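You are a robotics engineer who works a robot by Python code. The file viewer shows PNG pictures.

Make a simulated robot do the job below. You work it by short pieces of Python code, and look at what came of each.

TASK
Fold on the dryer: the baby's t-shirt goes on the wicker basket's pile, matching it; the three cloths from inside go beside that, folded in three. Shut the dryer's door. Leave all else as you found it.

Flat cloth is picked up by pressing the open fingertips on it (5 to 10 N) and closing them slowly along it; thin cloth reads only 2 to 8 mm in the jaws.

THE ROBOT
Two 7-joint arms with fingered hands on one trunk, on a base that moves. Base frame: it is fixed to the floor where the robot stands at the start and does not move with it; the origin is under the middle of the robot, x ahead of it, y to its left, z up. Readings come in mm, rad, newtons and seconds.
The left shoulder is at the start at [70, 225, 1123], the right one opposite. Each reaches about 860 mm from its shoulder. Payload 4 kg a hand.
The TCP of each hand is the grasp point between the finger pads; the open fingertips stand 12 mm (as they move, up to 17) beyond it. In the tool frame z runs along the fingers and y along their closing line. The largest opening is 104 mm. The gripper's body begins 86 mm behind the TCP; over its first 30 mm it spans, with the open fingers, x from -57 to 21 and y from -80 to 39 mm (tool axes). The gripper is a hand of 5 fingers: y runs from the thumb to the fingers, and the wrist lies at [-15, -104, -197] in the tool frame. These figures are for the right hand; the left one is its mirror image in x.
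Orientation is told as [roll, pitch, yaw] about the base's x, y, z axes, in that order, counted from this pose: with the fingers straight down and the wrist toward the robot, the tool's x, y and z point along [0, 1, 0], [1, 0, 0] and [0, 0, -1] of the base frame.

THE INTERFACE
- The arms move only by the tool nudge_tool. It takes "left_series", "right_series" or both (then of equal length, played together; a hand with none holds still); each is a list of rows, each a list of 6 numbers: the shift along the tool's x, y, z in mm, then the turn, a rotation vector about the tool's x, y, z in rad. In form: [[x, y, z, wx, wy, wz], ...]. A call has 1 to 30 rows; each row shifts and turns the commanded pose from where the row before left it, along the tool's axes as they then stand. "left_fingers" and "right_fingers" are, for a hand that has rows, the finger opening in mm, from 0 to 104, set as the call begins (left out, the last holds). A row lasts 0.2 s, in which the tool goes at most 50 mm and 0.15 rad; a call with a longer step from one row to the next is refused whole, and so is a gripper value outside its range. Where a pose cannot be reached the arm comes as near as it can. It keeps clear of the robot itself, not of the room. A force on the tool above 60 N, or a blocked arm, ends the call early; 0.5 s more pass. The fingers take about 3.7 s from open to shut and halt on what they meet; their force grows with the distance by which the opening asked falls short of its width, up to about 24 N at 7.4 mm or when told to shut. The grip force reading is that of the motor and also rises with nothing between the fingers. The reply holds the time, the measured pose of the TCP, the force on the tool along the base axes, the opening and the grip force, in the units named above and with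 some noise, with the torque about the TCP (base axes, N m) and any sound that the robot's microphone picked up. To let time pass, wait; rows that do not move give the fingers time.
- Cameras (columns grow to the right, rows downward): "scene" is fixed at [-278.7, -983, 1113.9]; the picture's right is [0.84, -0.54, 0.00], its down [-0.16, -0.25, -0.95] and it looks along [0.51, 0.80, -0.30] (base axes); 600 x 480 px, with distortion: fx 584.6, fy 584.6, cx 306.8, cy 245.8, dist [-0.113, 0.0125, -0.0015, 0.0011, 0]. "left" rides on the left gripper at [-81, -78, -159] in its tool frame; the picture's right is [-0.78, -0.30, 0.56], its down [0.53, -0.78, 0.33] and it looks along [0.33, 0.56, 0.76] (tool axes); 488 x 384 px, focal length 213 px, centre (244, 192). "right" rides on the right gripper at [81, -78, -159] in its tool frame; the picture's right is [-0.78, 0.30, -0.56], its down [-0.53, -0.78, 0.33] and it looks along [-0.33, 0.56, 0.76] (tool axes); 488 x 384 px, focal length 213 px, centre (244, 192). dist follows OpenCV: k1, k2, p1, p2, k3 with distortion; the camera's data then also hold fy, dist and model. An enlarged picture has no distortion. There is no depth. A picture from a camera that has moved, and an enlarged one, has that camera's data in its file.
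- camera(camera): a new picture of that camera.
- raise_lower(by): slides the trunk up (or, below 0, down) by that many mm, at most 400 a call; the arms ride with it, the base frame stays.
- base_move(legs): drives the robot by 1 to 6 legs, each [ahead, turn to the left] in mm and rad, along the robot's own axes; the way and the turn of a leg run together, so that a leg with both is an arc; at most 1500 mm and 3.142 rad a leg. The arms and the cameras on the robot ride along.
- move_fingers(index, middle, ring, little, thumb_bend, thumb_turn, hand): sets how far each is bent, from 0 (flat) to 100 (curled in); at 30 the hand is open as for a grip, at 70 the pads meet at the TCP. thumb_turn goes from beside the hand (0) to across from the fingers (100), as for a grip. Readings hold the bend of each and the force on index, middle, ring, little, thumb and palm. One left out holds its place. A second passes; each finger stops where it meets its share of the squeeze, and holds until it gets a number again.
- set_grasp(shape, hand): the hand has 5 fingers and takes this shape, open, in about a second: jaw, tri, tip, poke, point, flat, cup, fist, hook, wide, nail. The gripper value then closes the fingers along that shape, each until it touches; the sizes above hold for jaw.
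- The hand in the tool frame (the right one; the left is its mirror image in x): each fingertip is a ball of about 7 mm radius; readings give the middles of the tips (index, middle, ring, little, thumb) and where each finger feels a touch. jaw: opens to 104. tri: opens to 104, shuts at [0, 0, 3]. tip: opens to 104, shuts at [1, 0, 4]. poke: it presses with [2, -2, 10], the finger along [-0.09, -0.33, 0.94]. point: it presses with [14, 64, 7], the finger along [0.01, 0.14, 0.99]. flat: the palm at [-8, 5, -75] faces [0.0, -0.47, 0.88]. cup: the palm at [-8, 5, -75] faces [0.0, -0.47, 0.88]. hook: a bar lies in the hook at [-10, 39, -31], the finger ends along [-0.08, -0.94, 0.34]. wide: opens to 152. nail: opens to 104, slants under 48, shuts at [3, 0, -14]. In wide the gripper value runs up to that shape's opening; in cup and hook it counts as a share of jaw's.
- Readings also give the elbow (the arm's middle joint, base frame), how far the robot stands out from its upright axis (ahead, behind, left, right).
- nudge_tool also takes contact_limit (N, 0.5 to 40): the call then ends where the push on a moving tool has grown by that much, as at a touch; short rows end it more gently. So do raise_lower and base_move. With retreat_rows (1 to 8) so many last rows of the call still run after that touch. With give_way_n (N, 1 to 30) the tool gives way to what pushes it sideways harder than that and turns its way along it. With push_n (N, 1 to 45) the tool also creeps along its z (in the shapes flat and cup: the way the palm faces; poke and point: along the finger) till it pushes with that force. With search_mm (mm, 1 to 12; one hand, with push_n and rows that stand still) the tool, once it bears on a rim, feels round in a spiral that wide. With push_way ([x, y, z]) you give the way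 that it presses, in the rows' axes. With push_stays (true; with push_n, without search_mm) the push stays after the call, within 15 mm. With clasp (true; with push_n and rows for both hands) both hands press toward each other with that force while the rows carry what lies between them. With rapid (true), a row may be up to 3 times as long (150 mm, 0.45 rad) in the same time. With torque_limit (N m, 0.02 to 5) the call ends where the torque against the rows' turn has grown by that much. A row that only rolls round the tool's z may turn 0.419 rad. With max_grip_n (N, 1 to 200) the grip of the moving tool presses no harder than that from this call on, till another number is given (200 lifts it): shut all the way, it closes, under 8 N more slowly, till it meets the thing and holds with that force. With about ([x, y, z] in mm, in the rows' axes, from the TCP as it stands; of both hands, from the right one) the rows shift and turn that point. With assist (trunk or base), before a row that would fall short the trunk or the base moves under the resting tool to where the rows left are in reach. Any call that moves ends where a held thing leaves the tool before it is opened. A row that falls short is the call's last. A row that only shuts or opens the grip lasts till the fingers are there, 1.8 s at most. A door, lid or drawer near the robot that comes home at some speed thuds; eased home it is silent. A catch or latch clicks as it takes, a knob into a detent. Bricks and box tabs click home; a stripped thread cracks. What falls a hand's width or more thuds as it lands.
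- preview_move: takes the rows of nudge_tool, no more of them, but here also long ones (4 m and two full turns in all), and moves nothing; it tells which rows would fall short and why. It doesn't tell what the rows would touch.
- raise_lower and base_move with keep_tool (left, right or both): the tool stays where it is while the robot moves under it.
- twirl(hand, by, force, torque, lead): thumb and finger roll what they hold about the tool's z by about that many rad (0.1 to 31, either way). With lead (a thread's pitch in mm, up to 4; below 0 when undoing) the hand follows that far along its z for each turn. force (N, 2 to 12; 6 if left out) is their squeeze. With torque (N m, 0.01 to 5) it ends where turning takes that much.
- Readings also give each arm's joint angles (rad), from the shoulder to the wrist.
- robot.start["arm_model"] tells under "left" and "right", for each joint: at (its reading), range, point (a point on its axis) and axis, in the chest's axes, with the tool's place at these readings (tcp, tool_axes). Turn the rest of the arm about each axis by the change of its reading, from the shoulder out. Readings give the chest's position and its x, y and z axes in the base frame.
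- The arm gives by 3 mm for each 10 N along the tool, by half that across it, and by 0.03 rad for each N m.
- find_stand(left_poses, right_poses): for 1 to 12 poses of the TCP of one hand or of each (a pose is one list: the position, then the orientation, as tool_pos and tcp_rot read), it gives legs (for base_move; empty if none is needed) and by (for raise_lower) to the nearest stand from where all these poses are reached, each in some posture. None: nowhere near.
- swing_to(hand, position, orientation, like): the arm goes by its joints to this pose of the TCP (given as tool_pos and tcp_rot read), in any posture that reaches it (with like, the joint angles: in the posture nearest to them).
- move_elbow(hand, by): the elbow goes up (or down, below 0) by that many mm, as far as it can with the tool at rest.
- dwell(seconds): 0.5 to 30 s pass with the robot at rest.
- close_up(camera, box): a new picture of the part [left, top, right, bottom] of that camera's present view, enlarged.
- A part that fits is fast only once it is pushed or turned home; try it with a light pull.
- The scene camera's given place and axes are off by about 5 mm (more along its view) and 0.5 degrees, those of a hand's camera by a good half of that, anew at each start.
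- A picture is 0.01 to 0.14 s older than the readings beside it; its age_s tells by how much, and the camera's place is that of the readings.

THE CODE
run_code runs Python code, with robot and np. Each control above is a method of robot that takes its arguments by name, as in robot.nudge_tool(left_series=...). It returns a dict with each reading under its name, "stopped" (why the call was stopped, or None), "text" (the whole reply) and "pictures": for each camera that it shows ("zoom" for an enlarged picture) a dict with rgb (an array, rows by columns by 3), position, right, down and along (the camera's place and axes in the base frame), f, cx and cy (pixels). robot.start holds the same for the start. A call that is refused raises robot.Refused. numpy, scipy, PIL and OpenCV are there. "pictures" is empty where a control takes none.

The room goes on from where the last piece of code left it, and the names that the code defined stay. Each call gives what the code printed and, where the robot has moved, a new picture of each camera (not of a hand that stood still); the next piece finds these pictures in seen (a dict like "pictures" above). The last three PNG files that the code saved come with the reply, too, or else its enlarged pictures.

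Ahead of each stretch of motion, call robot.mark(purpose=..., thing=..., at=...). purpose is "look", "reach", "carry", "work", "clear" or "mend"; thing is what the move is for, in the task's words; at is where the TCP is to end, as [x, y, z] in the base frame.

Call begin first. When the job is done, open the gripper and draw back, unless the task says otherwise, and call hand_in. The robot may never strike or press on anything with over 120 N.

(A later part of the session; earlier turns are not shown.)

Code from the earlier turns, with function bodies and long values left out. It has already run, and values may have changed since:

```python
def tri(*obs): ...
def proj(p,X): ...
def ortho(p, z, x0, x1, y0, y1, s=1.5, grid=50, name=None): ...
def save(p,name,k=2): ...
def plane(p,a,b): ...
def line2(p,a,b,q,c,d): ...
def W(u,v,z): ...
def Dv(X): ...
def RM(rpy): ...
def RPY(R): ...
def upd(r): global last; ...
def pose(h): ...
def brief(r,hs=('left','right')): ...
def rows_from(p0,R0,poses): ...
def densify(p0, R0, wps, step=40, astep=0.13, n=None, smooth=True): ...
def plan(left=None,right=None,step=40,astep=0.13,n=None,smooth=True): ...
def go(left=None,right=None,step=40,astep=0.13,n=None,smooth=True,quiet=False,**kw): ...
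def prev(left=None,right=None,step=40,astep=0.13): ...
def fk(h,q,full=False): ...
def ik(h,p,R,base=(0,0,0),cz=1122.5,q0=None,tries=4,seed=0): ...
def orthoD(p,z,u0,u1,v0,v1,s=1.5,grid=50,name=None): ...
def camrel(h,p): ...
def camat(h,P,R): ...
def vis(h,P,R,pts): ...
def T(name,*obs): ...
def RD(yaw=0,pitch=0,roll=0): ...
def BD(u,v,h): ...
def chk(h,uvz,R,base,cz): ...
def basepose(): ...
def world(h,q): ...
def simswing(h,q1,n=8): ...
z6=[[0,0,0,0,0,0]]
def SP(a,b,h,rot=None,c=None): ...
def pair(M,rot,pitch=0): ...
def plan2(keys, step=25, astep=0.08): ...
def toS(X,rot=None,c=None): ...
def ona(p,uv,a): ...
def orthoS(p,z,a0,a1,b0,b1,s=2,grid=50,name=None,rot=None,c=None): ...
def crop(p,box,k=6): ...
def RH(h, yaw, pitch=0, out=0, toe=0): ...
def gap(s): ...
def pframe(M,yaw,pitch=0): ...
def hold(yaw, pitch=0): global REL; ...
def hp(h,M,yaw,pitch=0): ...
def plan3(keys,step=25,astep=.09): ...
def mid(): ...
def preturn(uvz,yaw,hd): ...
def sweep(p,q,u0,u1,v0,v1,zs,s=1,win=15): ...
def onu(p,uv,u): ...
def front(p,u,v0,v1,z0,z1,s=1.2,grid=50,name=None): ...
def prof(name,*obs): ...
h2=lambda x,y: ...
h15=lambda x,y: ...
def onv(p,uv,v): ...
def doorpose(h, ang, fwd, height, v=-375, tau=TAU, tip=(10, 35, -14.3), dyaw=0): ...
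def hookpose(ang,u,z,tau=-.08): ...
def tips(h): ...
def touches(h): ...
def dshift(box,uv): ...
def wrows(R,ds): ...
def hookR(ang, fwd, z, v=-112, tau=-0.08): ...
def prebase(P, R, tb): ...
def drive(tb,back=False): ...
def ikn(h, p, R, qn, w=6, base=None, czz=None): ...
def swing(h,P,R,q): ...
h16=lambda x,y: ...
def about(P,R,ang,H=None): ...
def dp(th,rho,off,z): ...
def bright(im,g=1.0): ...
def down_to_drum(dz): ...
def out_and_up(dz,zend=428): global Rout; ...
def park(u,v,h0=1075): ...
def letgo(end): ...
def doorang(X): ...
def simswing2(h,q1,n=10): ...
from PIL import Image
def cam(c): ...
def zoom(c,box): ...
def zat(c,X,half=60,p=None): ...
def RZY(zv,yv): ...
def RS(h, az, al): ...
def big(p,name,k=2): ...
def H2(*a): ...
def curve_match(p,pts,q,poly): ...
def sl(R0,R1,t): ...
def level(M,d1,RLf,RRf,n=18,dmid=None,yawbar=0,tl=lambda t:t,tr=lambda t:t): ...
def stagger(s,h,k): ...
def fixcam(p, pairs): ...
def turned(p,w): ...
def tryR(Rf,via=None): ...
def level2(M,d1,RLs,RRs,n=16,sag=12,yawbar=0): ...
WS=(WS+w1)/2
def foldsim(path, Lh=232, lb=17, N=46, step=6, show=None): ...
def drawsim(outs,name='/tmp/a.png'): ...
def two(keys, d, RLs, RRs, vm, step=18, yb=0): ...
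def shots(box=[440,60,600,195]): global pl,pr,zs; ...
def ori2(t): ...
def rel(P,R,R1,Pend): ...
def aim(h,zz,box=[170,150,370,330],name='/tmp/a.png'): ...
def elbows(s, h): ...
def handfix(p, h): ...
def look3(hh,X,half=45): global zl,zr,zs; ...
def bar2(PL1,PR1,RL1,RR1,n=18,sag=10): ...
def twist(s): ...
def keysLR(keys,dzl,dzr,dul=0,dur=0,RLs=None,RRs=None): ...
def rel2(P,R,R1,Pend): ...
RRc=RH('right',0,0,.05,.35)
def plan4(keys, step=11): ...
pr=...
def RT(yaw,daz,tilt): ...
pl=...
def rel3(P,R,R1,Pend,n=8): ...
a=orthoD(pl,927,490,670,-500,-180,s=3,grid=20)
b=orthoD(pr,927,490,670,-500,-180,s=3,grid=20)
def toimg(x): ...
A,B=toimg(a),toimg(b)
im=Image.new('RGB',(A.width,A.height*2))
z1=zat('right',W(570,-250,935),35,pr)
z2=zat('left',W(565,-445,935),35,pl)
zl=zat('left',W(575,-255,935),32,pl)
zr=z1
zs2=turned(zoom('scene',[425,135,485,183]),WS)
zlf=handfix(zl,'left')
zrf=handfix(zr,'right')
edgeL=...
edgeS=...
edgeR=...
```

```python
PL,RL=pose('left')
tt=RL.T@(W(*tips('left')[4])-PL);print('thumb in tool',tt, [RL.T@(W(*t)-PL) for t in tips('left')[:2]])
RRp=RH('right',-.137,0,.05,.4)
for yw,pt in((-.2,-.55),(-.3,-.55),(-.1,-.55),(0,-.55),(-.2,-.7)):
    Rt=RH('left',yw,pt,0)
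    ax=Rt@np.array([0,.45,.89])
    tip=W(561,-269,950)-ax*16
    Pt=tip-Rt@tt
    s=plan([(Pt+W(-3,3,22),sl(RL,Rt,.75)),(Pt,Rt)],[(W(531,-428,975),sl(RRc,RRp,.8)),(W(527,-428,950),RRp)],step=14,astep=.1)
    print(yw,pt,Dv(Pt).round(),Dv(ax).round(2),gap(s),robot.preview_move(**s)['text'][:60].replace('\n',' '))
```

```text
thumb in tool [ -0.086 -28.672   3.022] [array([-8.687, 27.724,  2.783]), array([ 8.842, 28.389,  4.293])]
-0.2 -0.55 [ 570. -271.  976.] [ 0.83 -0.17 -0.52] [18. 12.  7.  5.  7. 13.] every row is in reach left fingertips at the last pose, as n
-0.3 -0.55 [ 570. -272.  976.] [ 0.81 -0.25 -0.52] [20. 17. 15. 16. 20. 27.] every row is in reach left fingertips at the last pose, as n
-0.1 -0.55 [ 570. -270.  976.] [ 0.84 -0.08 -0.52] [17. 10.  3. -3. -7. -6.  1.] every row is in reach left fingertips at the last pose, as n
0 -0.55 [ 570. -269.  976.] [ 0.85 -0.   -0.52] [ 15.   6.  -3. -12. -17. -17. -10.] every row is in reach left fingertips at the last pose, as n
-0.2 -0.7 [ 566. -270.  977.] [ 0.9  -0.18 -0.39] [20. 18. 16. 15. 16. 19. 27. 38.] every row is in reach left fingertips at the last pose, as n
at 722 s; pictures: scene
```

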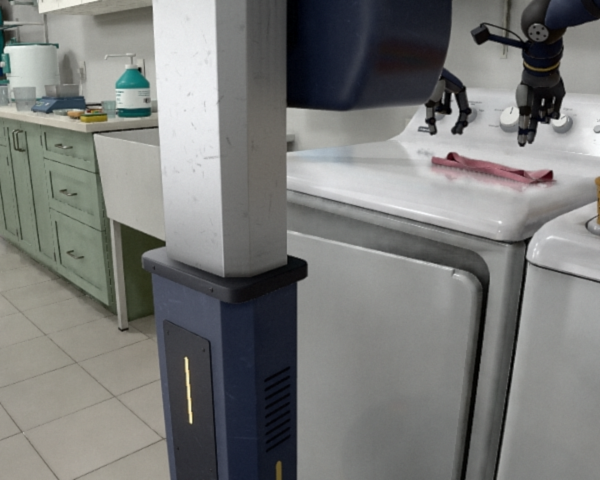

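```python
Rt=RH('left',-.2,-.7,0);ax=Rt@np.array([0,.45,.89]);tip=W(561,-269,950)-ax*16;Pt=tip-Rt@tt
s=plan([(Pt+W(-3,3,22),sl(RL,Rt,.75)),(Pt,Rt)],[(W(531,-428,975),sl(RRc,RRp,.8)),(W(527,-428,950),RRp)],step=14,astep=.1)
print(elbows(s,'left'),elbows(s,'right'))
robot.mark(purpose='mend',thing='pink cloth (tucked corner)',at=list(map(float,Pt)))
r=upd(robot.nudge_tool(**s));brief(r)
print(tips('left'),tips('right'))
zs2=turned(zoom('scene',[420,130,490,186]),WS); big(zs2,'/tmp/c.png',2)
pl=cam('left');pr=cam('right')
zl=handfix(zat('left',W(558,-266,950),45,pl),'left'); big(zl,'/tmp/a.png',2)
zr=handfix(zat('right',W(558,-266,950),35,pr),'right'); big(zr,'/tmp/b.png',2)
```

```text
left margin 0.45 err 0.0 lowest elbow 1122 end q [ 0.99  0.8  -1.55  2.02 -0.38 -0.95  1.62] [ 232.   59. 1122.]
right margin 0.47 err 0.0 lowest elbow 1286 end q [ 1.71  0.54 -2.09  1.97  0.76 -0.98  1.65] [ 397. -755. 1286.]
(np.float64(0.4498382374513552), np.float64(1122.4306045749224)) (np.float64(0.4720477588045311), np.float64(1285.6000408018838))
t 724.2 stopped None
left [ 606.5 -160.4  977.2] D [ 566.1 -270.4  977.2] [ 0.005 -0.698 -0.021] F [-1.5, 0.2, 2.7] open 42.6 grip 0.0 ff [0.1, 0.1, 0.0, 0.0, 0.0, 0.0] elb [194.0, 89.0, 1083.0]
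right [ 597.8 -323.   950.1] D [ 527.3 -428.5  950.1] [ 0.049 -0.002  0.45 ] F [-0.1, -3.1, 1.4] open 42.8 grip 0.0 ff [0.0, 0.0, 0.0, 0.1, 0.0, 0.0] elb [531.0, -668.0, 1285.0]
[[ 586.9 -283.6  992.8]
 [ 591.9 -266.8  992.2]
 [ 531.5 -237.8 1014.7]
 [ 528.2 -226.6 1019. ]
 [ 546.5 -266.3  956.5]] [[ 551.9 -411.8  946.4]
 [ 556.6 -430.5  946.3]
 [ 526.8 -457.1 1004.8]
 [ 530.2 -469.6 1010.2]
 [ 499.  -435.5  947.1]]
at 724 s; pictures: scene, right, left, c.png, a.png, b.png
```

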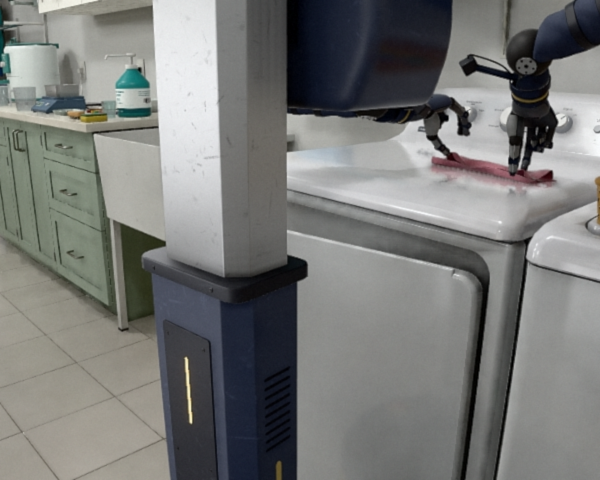

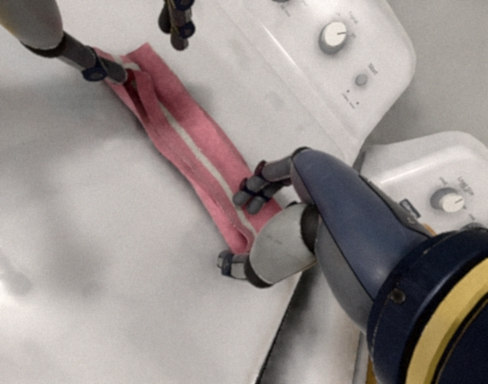

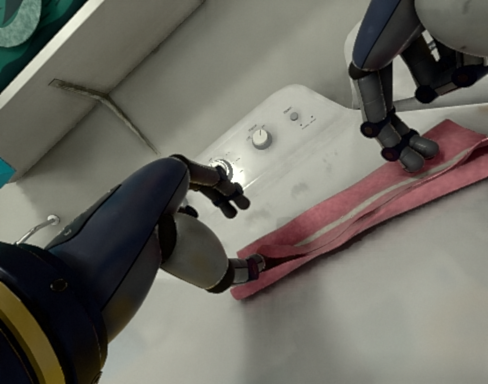

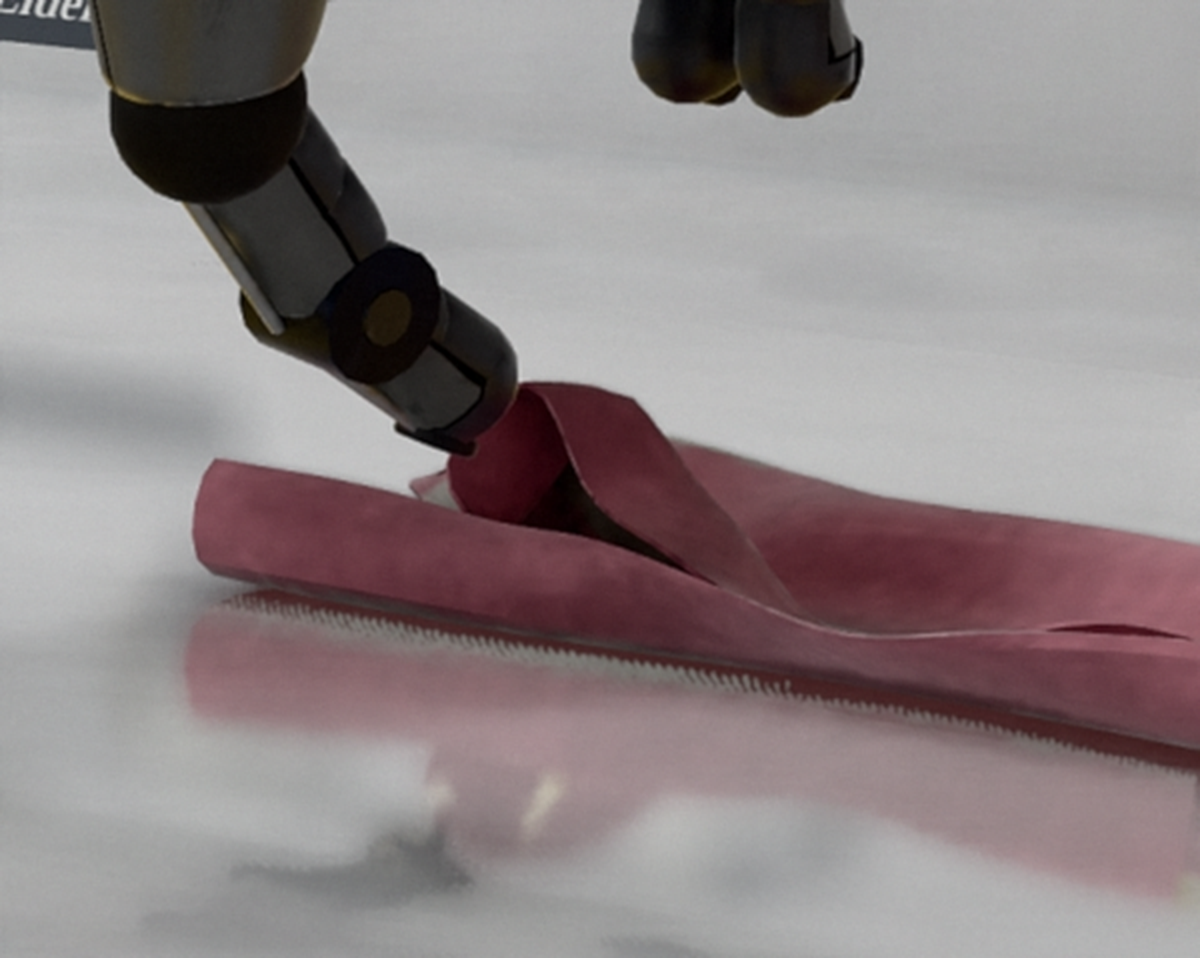

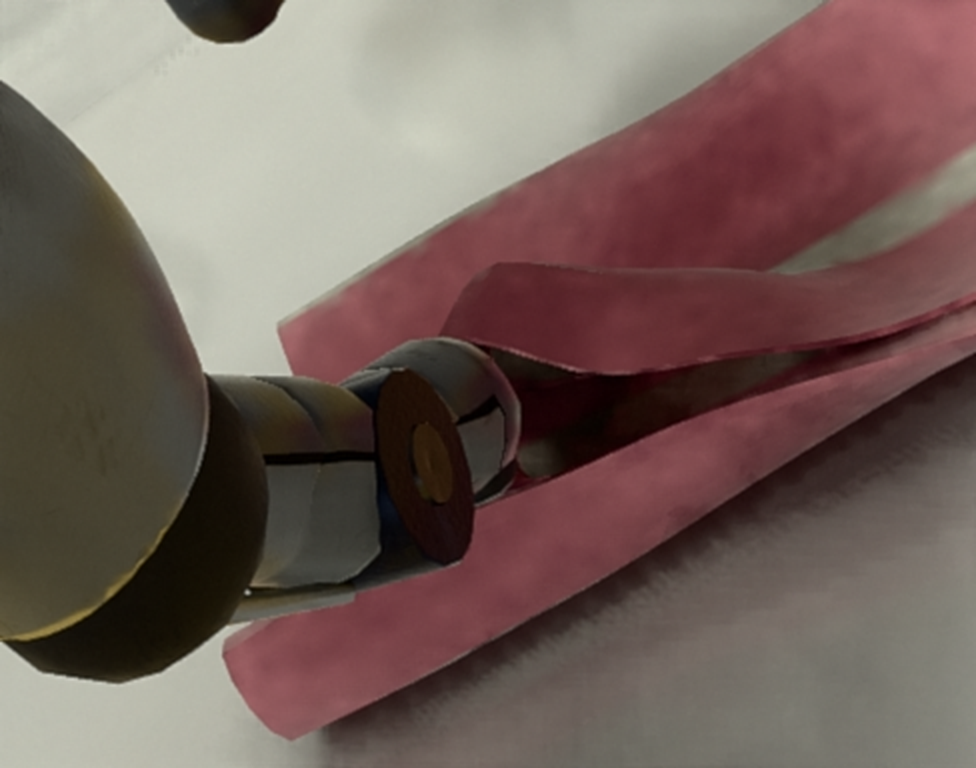

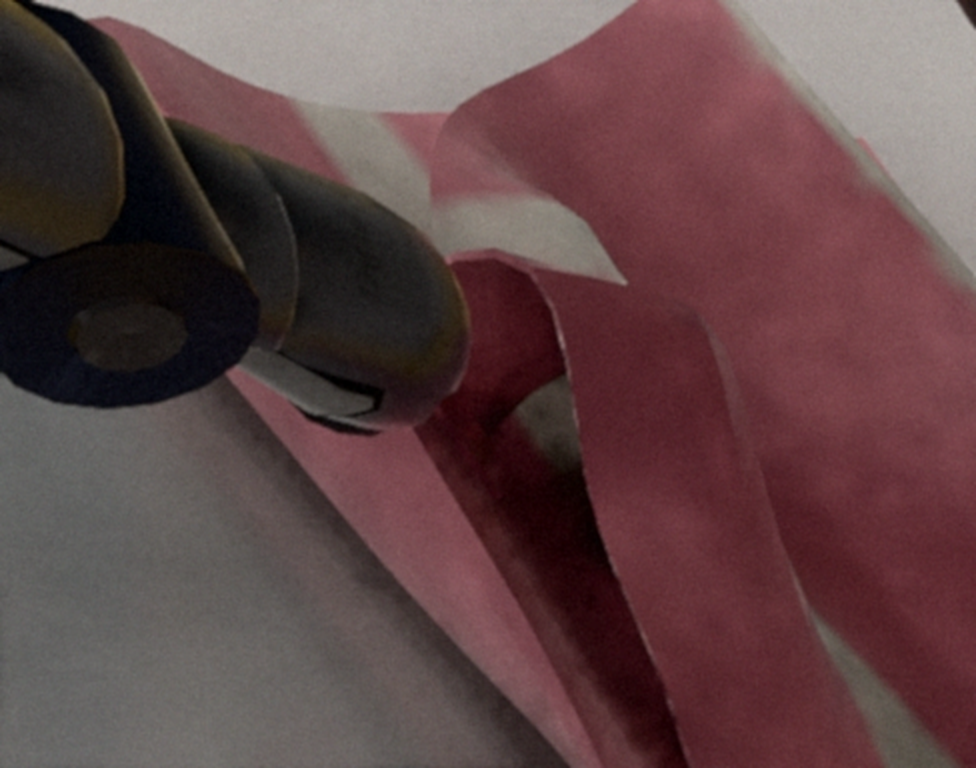

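```python
T('thumb',(zl,H2(452,415)),(zr,H2(388,345)),(zs2,H2(466,385)));print(tips('left')[4])
T('kink',(zl,H2(497,264)),(zr,H2(700,315)),(zs2,H2(634,399)))
eS=[(470,515),(452,497),(448,465),(470,425),(500,392),(525,383),(548,398),(562,428),(572,465),(590,497),(620,523),(670,560),(715,584)]
eR=[(420,300),(440,270),(460,257),(495,254),(530,270),(552,305),(568,370),(582,460),(598,530),(625,600),(660,680),(690,765)]
curve_match(zs2,eS[4:],zl,[(430,345),(470,343),(520,354),(560,369),(600,375),(660,369),(760,355),(870,335),(975,295)])
print();curve_match(zr,eR[4:],zl,[(430,345),(470,343),(520,354),(560,369),(600,375),(660,369),(760,355),(870,335),(975,295)])
for X in [(560,-268,946),(563,-266,946),(560,-272,946)]:
    print(X,[ (2*np.array(proj(p,W(*X)))).round() for p in (zs2,zl,zr)])
print([ (2*np.array(proj(p,W(*tips('left')[4])))).round() for p in (zs2,zl,zr)])
```

```text
thumb D [ 545.3 -268.4  958.1] [1.8, 0.9, 1.3]
[ 546.5 -266.3  956.5]
kink D [ 572.6 -273.7  954.7] [1.9, 1.0, 1.4]
(500, 392) [ 533.6 -281.2  960.8] [0.0, 0.0]
(525, 383) [ 514.  -296.9  965.1] [0.0, 0.0]
(548, 398) [ 512.8 -300.8  963.9] [0.0, 0.0]
(562, 428) [ 520.6 -298.1  959.5] [0.0, 0.0]
(572, 465) [ 533.6 -291.6  953.3] [0.0, 0.0]
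(590, 497) [ 541.4 -289.4  948.6] [0.0, 0.0]
(620, 523) [ 541.4 -293.7  946. ] [0.0, 0.0]
(670, 560) [ 540.8 -301.1  942.6] [0.0, 0.0]
(715, 584) [ 539.9 -307.8  940.7] [0.0, 0.0]

(530, 270) [ 564.4 -263.9  953.8] [0.1, 0.1]
(552, 305) [ 565.1 -265.7  951.9] [0.0, 0.0]
(568, 370) [ 563.6 -269.4  949.4] [0.1, 0.1]
(582, 460) [ 561.9 -273.5  944.4] [0.0, 0.0]
(598, 530) [ 560.2 -277.6  941.4] [0.0, 0.0]
(625, 600) [ 558.4 -282.8  939.4] [0.0, 0.0]
(660, 680) [ 556.7 -288.9  937.1] [0.0, 0.0]
(690, 765) [ 553.7 -295.6  935.6] [0.1, 0.1]
(560, -268, 946) [array([[520., 484.]]), array([[507., 396.]]), array([[514., 400.]])]
(563, -266, 946) [array([[519., 480.]]), array([[489., 390.]]), array([[525., 371.]])]
(560, -272, 946) [array([[548., 488.]]), array([[538., 375.]]), array([[552., 438.]])]
[array([[450., 405.]]), array([[445., 412.]]), array([[365., 329.]])]
at 724 s; pictures: none, as the robot has not moved
```

```python
robot.mark(purpose='reach',thing='pink cloth',at=list(map(float,W(527,-428,935))))
r=upd(robot.nudge_tool(right_series=[[0,0,2.5,0,0,0]]*4+z6*4,push_n=7,push_stays=True));brief(r,['right'])
PL,RL=pose('left');t0=W(*tips('left')[4])
pts=[t0]+[W(*x) for x in[(551,-266,951),(557,-265,946.5),(562,-264.5,944.5),(566,-264,944),(567,-261,944),(567,-255,945),(566,-248,946)]]
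robot.mark(purpose='mend',thing='pink cloth (tucked corner)',at=list(map(float,PL+pts[-1]-t0)))
r=upd(robot.nudge_tool(left_series=wrows(RL,np.diff(pts,axis=0))));brief(r)
zs2=turned(zoom('scene',[420,130,490,186]),WS); big(zs2,'/tmp/c.png',2)
pl=cam('left');pr=cam('right')
zl=handfix(zat('left',W(562,-250,945),50,pl),'left'); big(zl,'/tmp/a.png',2)
zr=handfix(zat('right',W(562,-250,945),38,pr),'right'); big(zr,'/tmp/b.png',2)
```

```text
t 726.3 stopped None
right [ 597.7 -321.8  937.5] D [ 527.5 -427.3  937.5] [ 0.047 -0.014  0.449] F [-1.7, -2.5, 8.3] open 42.3 grip 0.0 ff [0.0, 0.0, 0.0, 0.1, 0.0, 0.0] elb [532.0, -666.0, 1274.0]
t 728.8 stopped None
left [ 622.8 -138.3  966. ] D [ 586.2 -251.7  966. ] [ 0.007 -0.696 -0.023] F [-3.3, 0.2, 3.6] open 42.6 grip 0.0 ff [0.0, 0.0, 0.0, 0.0, 0.0, 0.0] elb [193.0, 92.0, 1086.0]
right [ 596.7 -321.4  938.5] D [ 526.5 -426.7  938.5] [ 0.049 -0.012  0.452] F [-3.4, -1.9, 7.6] open 42.3 grip 0.0 ff [0.0, 0.0, 0.1, 0.0, 0.0, 0.0] elb [532.0, -666.0, 1274.0]
at 729 s; pictures: scene, right, left, c.png, a.png, b.png
```

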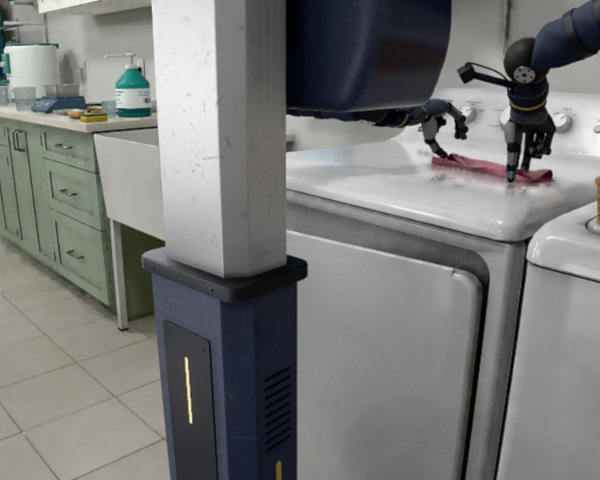

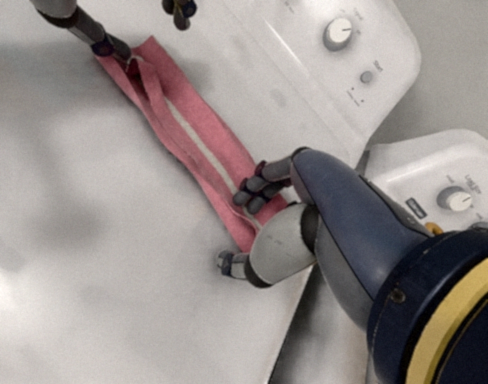

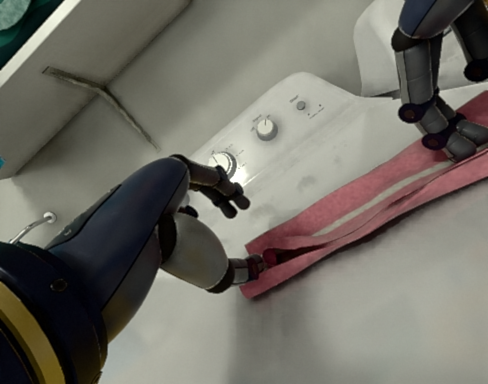

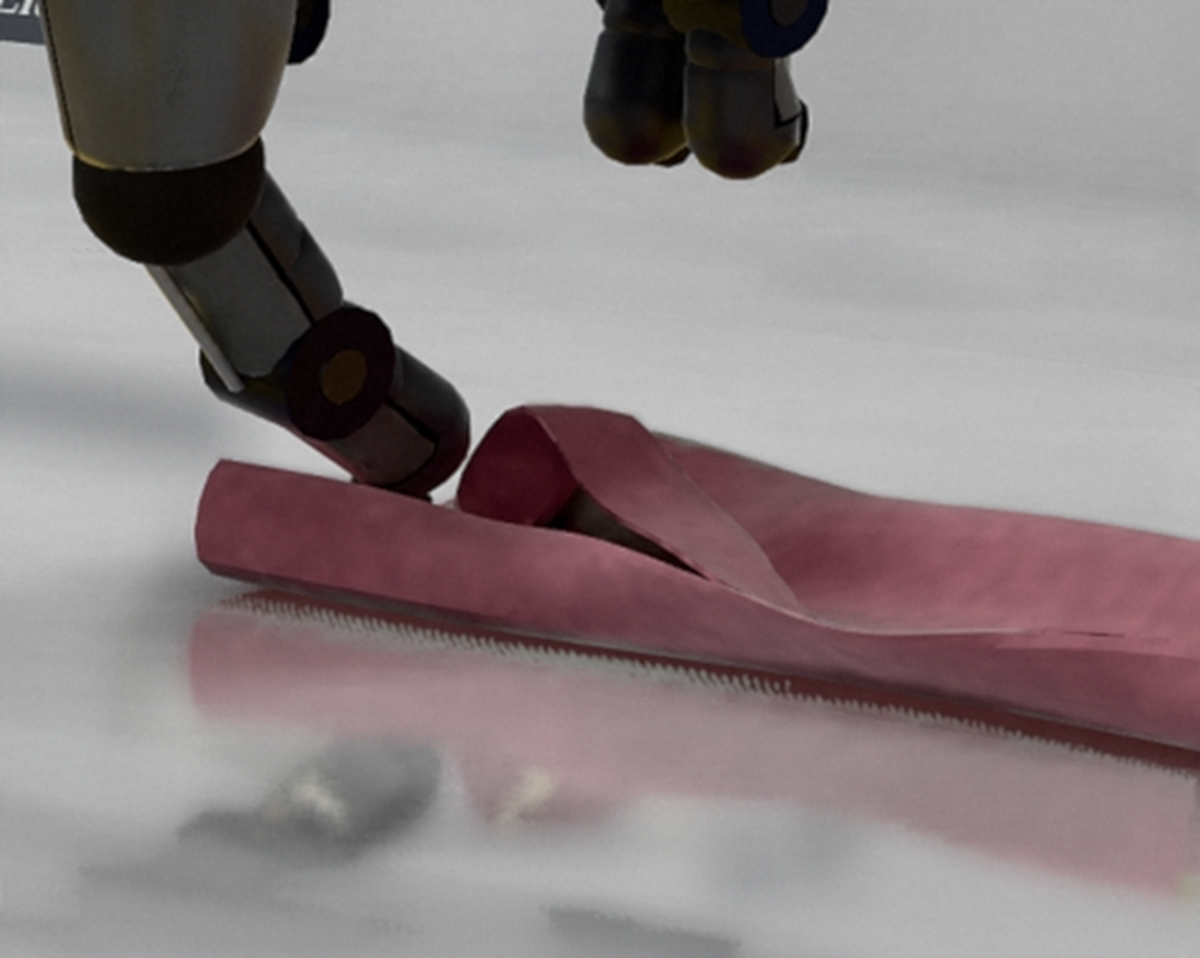

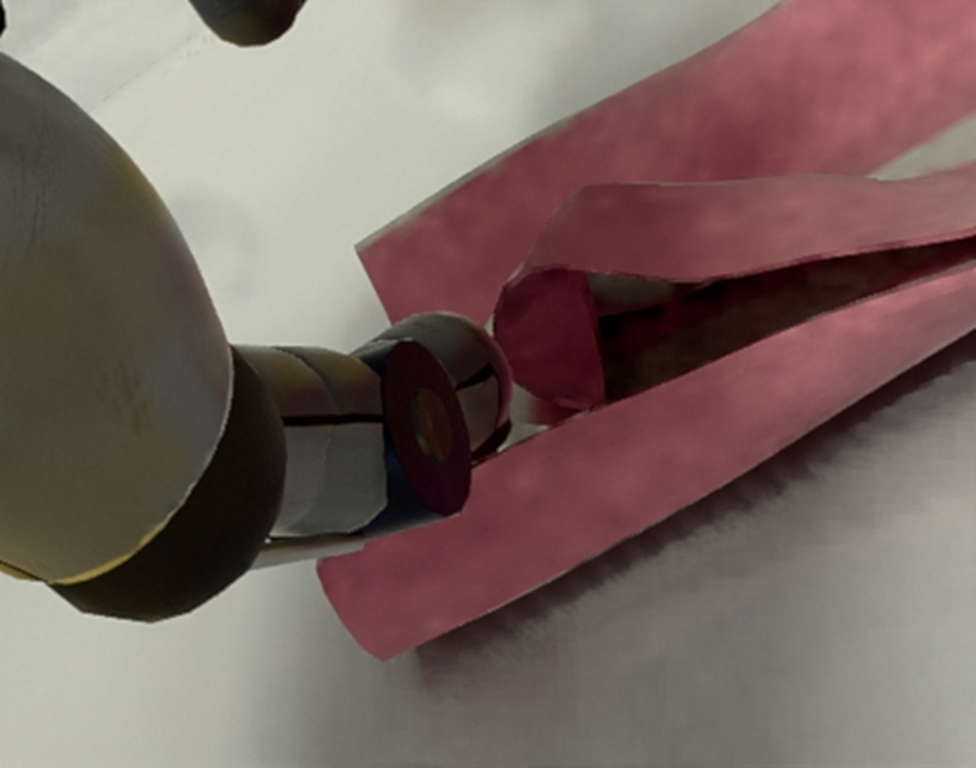

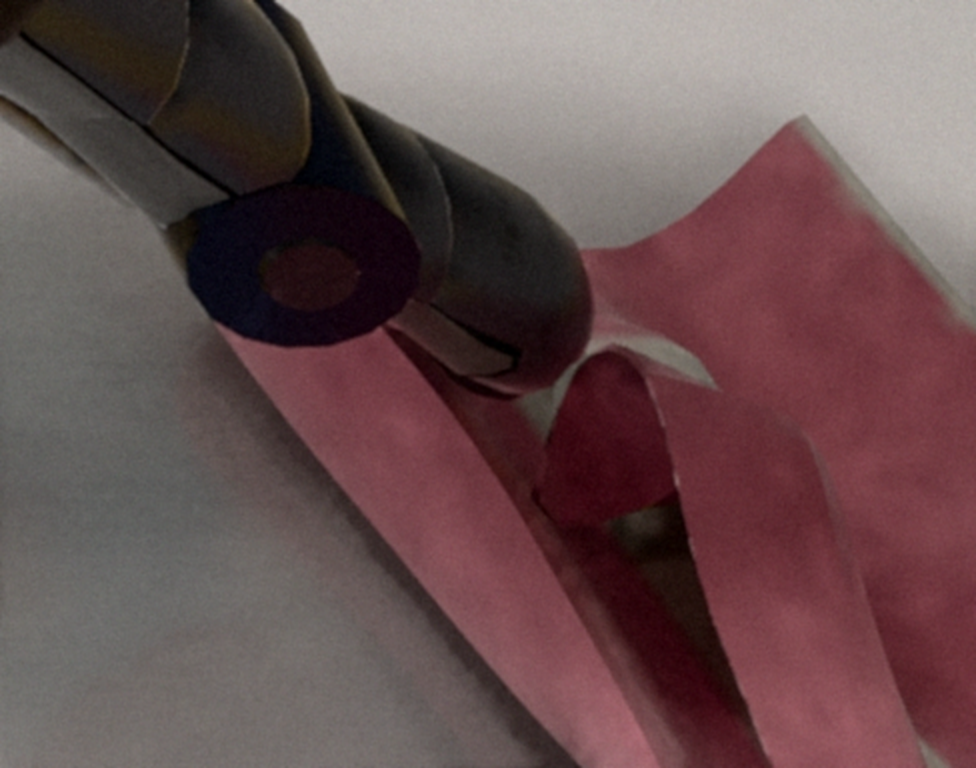

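```python
T('thumb',(zl,H2(445,385)),(zr,H2(512,305)),(zs2,H2(412,432)));print(tips('left')[4])
T('kink',(zl,H2(580,187)),(zr,H2(806,437)),(zs2,H2(633,416)))
T('corner',(zl,H2(604,400)),(zr,H2(578,527)))
eL=[(604,402),(560,404),(525,385),(503,355),(494,320),(503,290),(530,271),(565,268),(610,275),(660,280),(705,283),(780,268),(870,252),(975,236)]
for pts,poly in(([(545,512),(537,490),(548,440),(568,390),(590,358)],eL[:6]),([(615,350),(640,370),(660,410),(676,480),(690,545),(712,625),(742,700),(765,765)],eL[4:])):
    curve_match(zr,pts,zl,poly)
print('hump');curve_match(zr,[(400,340),(470,430),(540,525),(600,640),(660,765)],zl,[(320,562),(400,520),(475,465),(600,405),(700,362),(800,322),(900,290),(975,268)])
print('stripe on middle layer');T('s',(zl,H2(530,428)),(zr,H2(535,420)))
```

```text
thumb D [ 564.2 -249.2  948.5] [2.4, 1.1, 1.6]
[ 566.6 -247.6  945.3]
kink D [ 575.6 -271.6  951.9] [2.1, 0.6, 1.8]
corner D [ 565.2 -259.4  933.3] [0.5, 0.5]
(545, 512) [ 561.7 -258.7  936.2] [0.0, 0.0]
(537, 490) [ 562.3 -257.   936.9] [0.0, 0.0]
(548, 440) [ 566.  -254.2  938.5] [0.0, 0.0]
(568, 390) [ 568.  -253.8  942.9] [0.0, 0.0]
(590, 358) [ 569.1 -254.7  946.2] [0.5, 0.5]
(615, 350) [ 573.3 -253.5  944.4] [0.8, 0.8]
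(640, 370) [ 577.  -252.9  941.7] [0.1, 0.1]
(660, 410) [ 569.5 -261.8  948.1] [0.0, 0.0]
(676, 480) [ 566.9 -266.8  946. ] [0.0, 0.0]
(690, 545) [ 565.4 -270.6  943.1] [0.0, 0.0]
(712, 625) [ 563.7 -275.6  939.4] [0.0, 0.0]
(742, 700) [ 561.8 -281.6  937.3] [0.0, 0.0]
(765, 765) [ 559.3 -287.   936.2] [0.1, 0.1]
hump
(400, 340) [ 564.2 -239.5  935.9] [0.0, 0.0]
(470, 430) [ 562.5 -249.2  936.2] [0.1, 0.1]
(540, 525) [ 561.  -259.   935.5] [0.1, 0.1]
(600, 640) [ 555.4 -271.7  936.9] [0.0, 0.0]
(660, 765) [ 549.9 -284.2  937.5] [0.1, 0.1]
stripe on middle layer
s D [ 570.2 -249.1  933. ] [1.2, 1.2]
at 729 s; pictures: none, as the robot has not moved
```

```python
PL,RL=pose('left');t0=W(*tips('left')[4])
pts=[t0]+[W(*x) for x in[(561,-249,947),(557,-254,947.5),(556,-259.5,946),(560,-260.5,942),(565,-261,939),(570,-261,937.8),(574,-261,937.3),(577,-261,937.3)]]
robot.mark(purpose='mend',thing='pink cloth (tucked corner)',at=list(map(float,PL+pts[-1]-t0)))
r=upd(robot.nudge_tool(left_series=wrows(RL,np.diff(pts,axis=0))));brief(r);print(tips('left')[4])
def lk(X=(566,-252,942)):
    global zs2,pl,pr,zl,zr
    zs2=turned(zoom('scene',[420,130,490,186]),WS); big(zs2,'/tmp/c.png',2)
    pl=cam('left');pr=cam('right')
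    zl=handfix(zat('left',W(*X),50,pl),'left'); big(zl,'/tmp/a.png',2)
    zr=handfix(zat('right',W(*X),38,pr),'right'); big(zr,'/tmp/b.png',2)
lk()
```

```text
t 730.9 stopped None
left [ 636.4 -149.6  958.4] D [ 597.5 -265.3  958.4] [ 0.007 -0.696 -0.023] F [-2.6, 1.4, 1.8] open 42.6 grip 0.0 ff [0.0, 0.1, 0.1, 0.1, 0.0, 0.0] elb [205.0, 80.0, 1076.0]
right [ 597.2 -321.6  938. ] D [ 527. -427.  938.] [ 0.049 -0.01   0.452] F [-2.2, -2.2, 5.9] open 42.6 grip 0.0 ff [0.0, 0.1, 0.0, 0.0, 0.1, 0.0] elb [532.0, -666.0, 1274.0]
[ 577.8 -261.2  937.7]
at 731 s; pictures: scene, left, c.png, a.png, b.png
```

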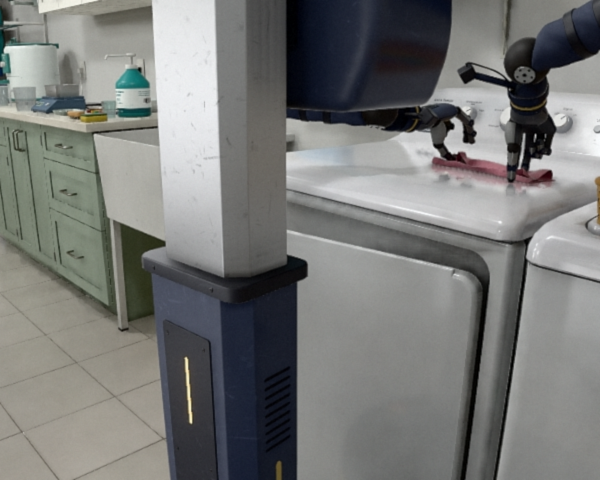

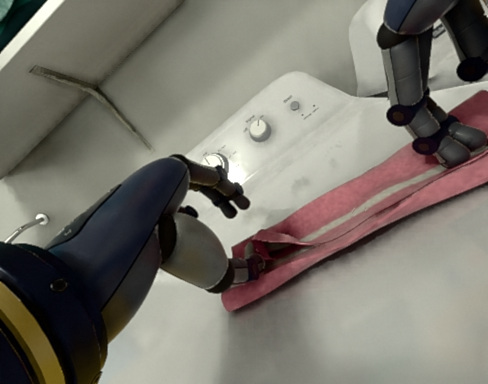

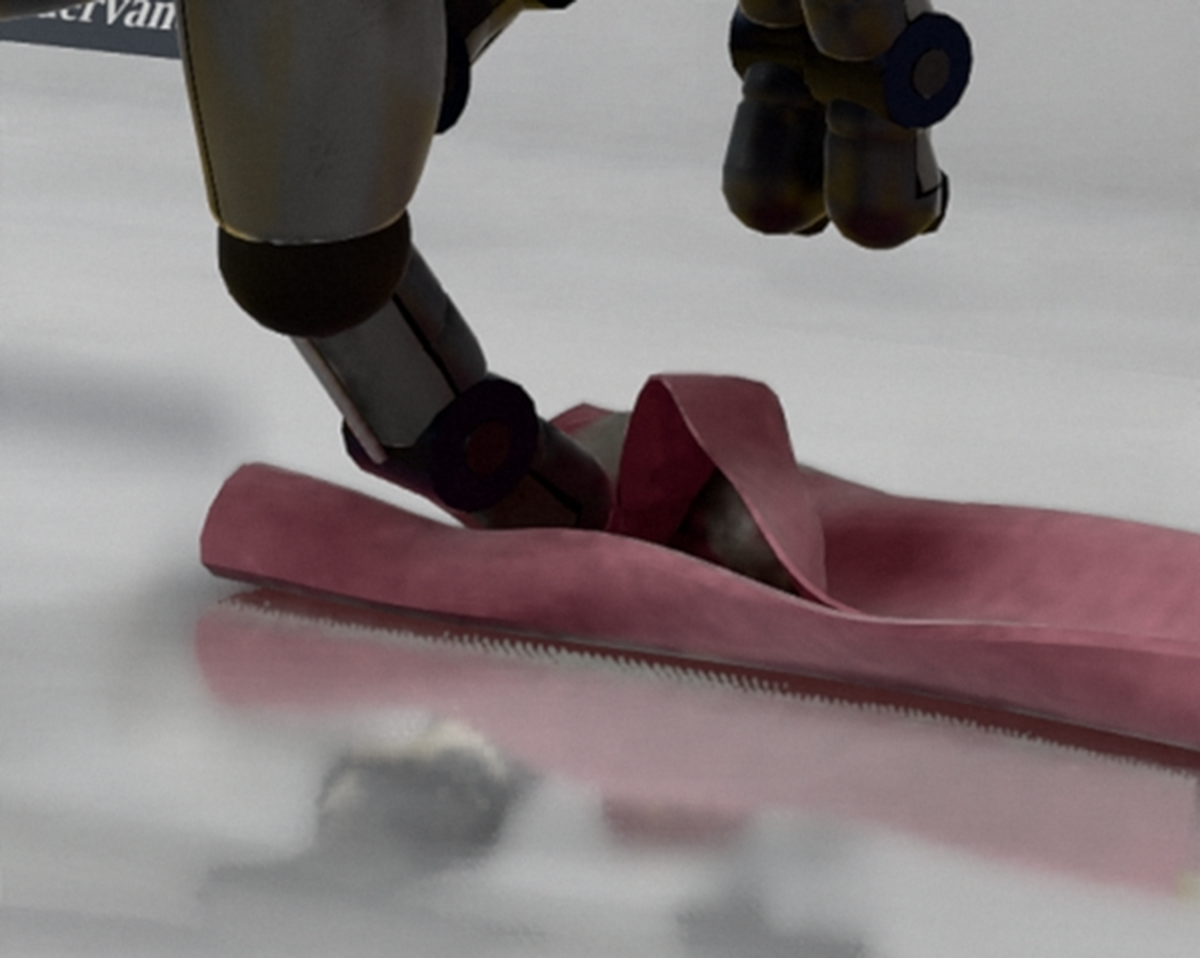

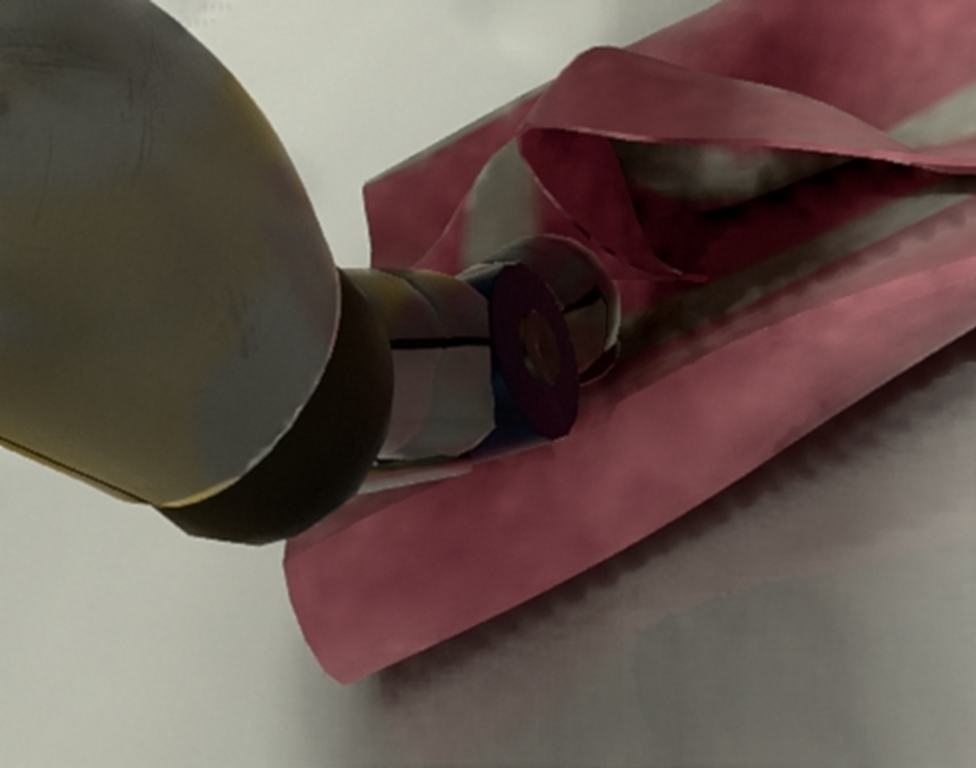

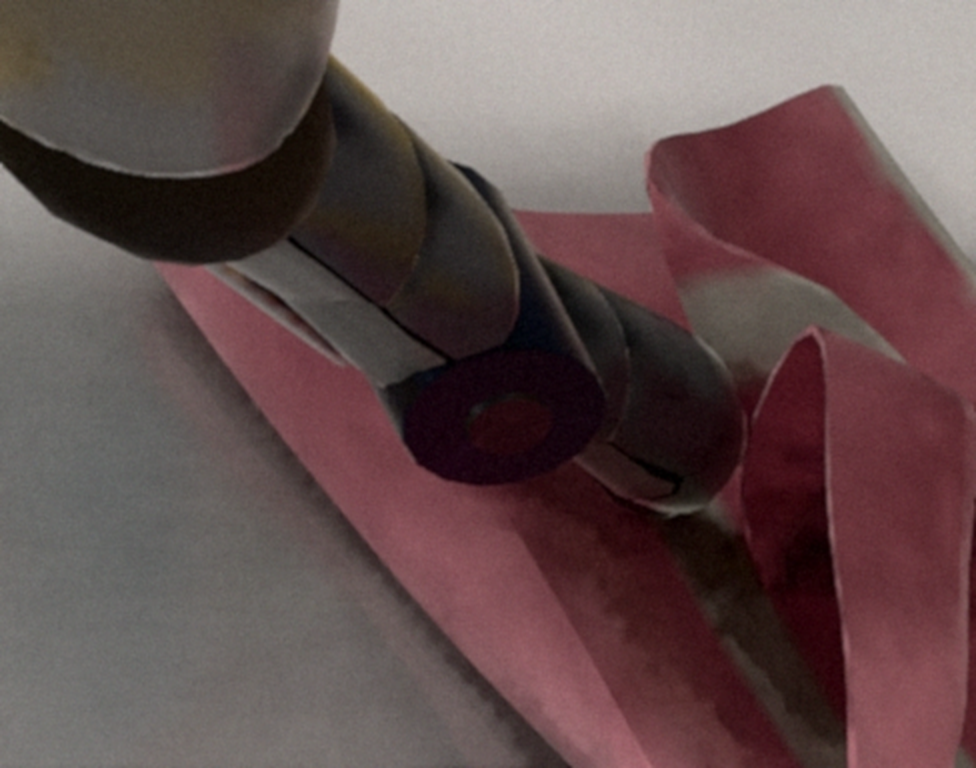

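```python
(PL,RL),(PR,RR)=pose('left'),pose('right')
RLp=RH('left',-.137,0,.05,.3)
L=[(PL+W(-4,1,4),RL),(PL+W(-9,2,13),RL),(PL+W(-10,3,30),sl(RL,RLp,.15)),(W(600,-260,1000),sl(RL,RLp,.6)),(W(614,-260,992),RLp)]
Rr=[(PR+W(0,0,6),RR),(PR+W(0,0,18),RR),(PR+W(6,0,36),RR),(W(560,-434,990),RRp),(W(590,-436,992),RRp)]
s=plan(L,Rr,step=11,astep=.09)
pv=robot.preview_move(**s)['text'];print(len(s['left_series']),gap(s),pv[:60]);elbows(s,'left');elbows(s,'right')
if pv.startswith('every') and gap(s).min()>10:
    robot.mark(purpose='reach',thing='pink cloth (far edge)',at=list(map(float,L[-1][0])))
    r=upd(robot.nudge_tool(**s));brief(r)
    shots()
    A=toimg(orthoD(pl,926,490,690,-510,-190,s=3,grid=20));B=toimg(orthoD(pr,926,490,690,-510,-190,s=3,grid=20))
    im=Image.new('RGB',(A.width,A.height*2));im.paste(A,(0,0));im.paste(B,(0,A.height));im.save('/tmp/a.png')
```

```text
10 [38. 35. 30. 26. 25. 25. 26. 26. 27. 28.] every row is in reach
left fingertips at the last pose, as n
left margin 0.55 err 0.0 lowest elbow 1079 end q [ 1.18  0.59 -1.19  1.55  1.05 -1.09  0.4 ] [ 298.   10. 1153.]
right margin 0.48 err 0.0 lowest elbow 1281 end q [ 1.77  0.55 -2.04  1.79  0.99 -0.89  1.39] [ 394. -757. 1304.]
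t 734.0 stopped None
left [ 651.5 -141.5  991.8] D [ 613.8 -260.2  991.8] [-0.049 -0.004 -0.248] F [0.1, 1.6, 1.6] open 42.6 grip 0.0 ff [0.1, 0.0, 0.0, 0.0, 0.1, 0.0] elb [297.0, 78.0, 1210.0]
right [ 661.  -319.3  987.6] D [ 590.1 -436.6  987.6] [0.051 0.012 0.45 ] F [-0.8, -2.3, 0.9] open 42.6 grip 0.1 ff [0.1, 0.1, 0.1, 0.0, 0.0, 0.0] elb [528.0, -668.0, 1305.0]
at 734 s; pictures: scene, right, left, c.png, b.png, a.png
```

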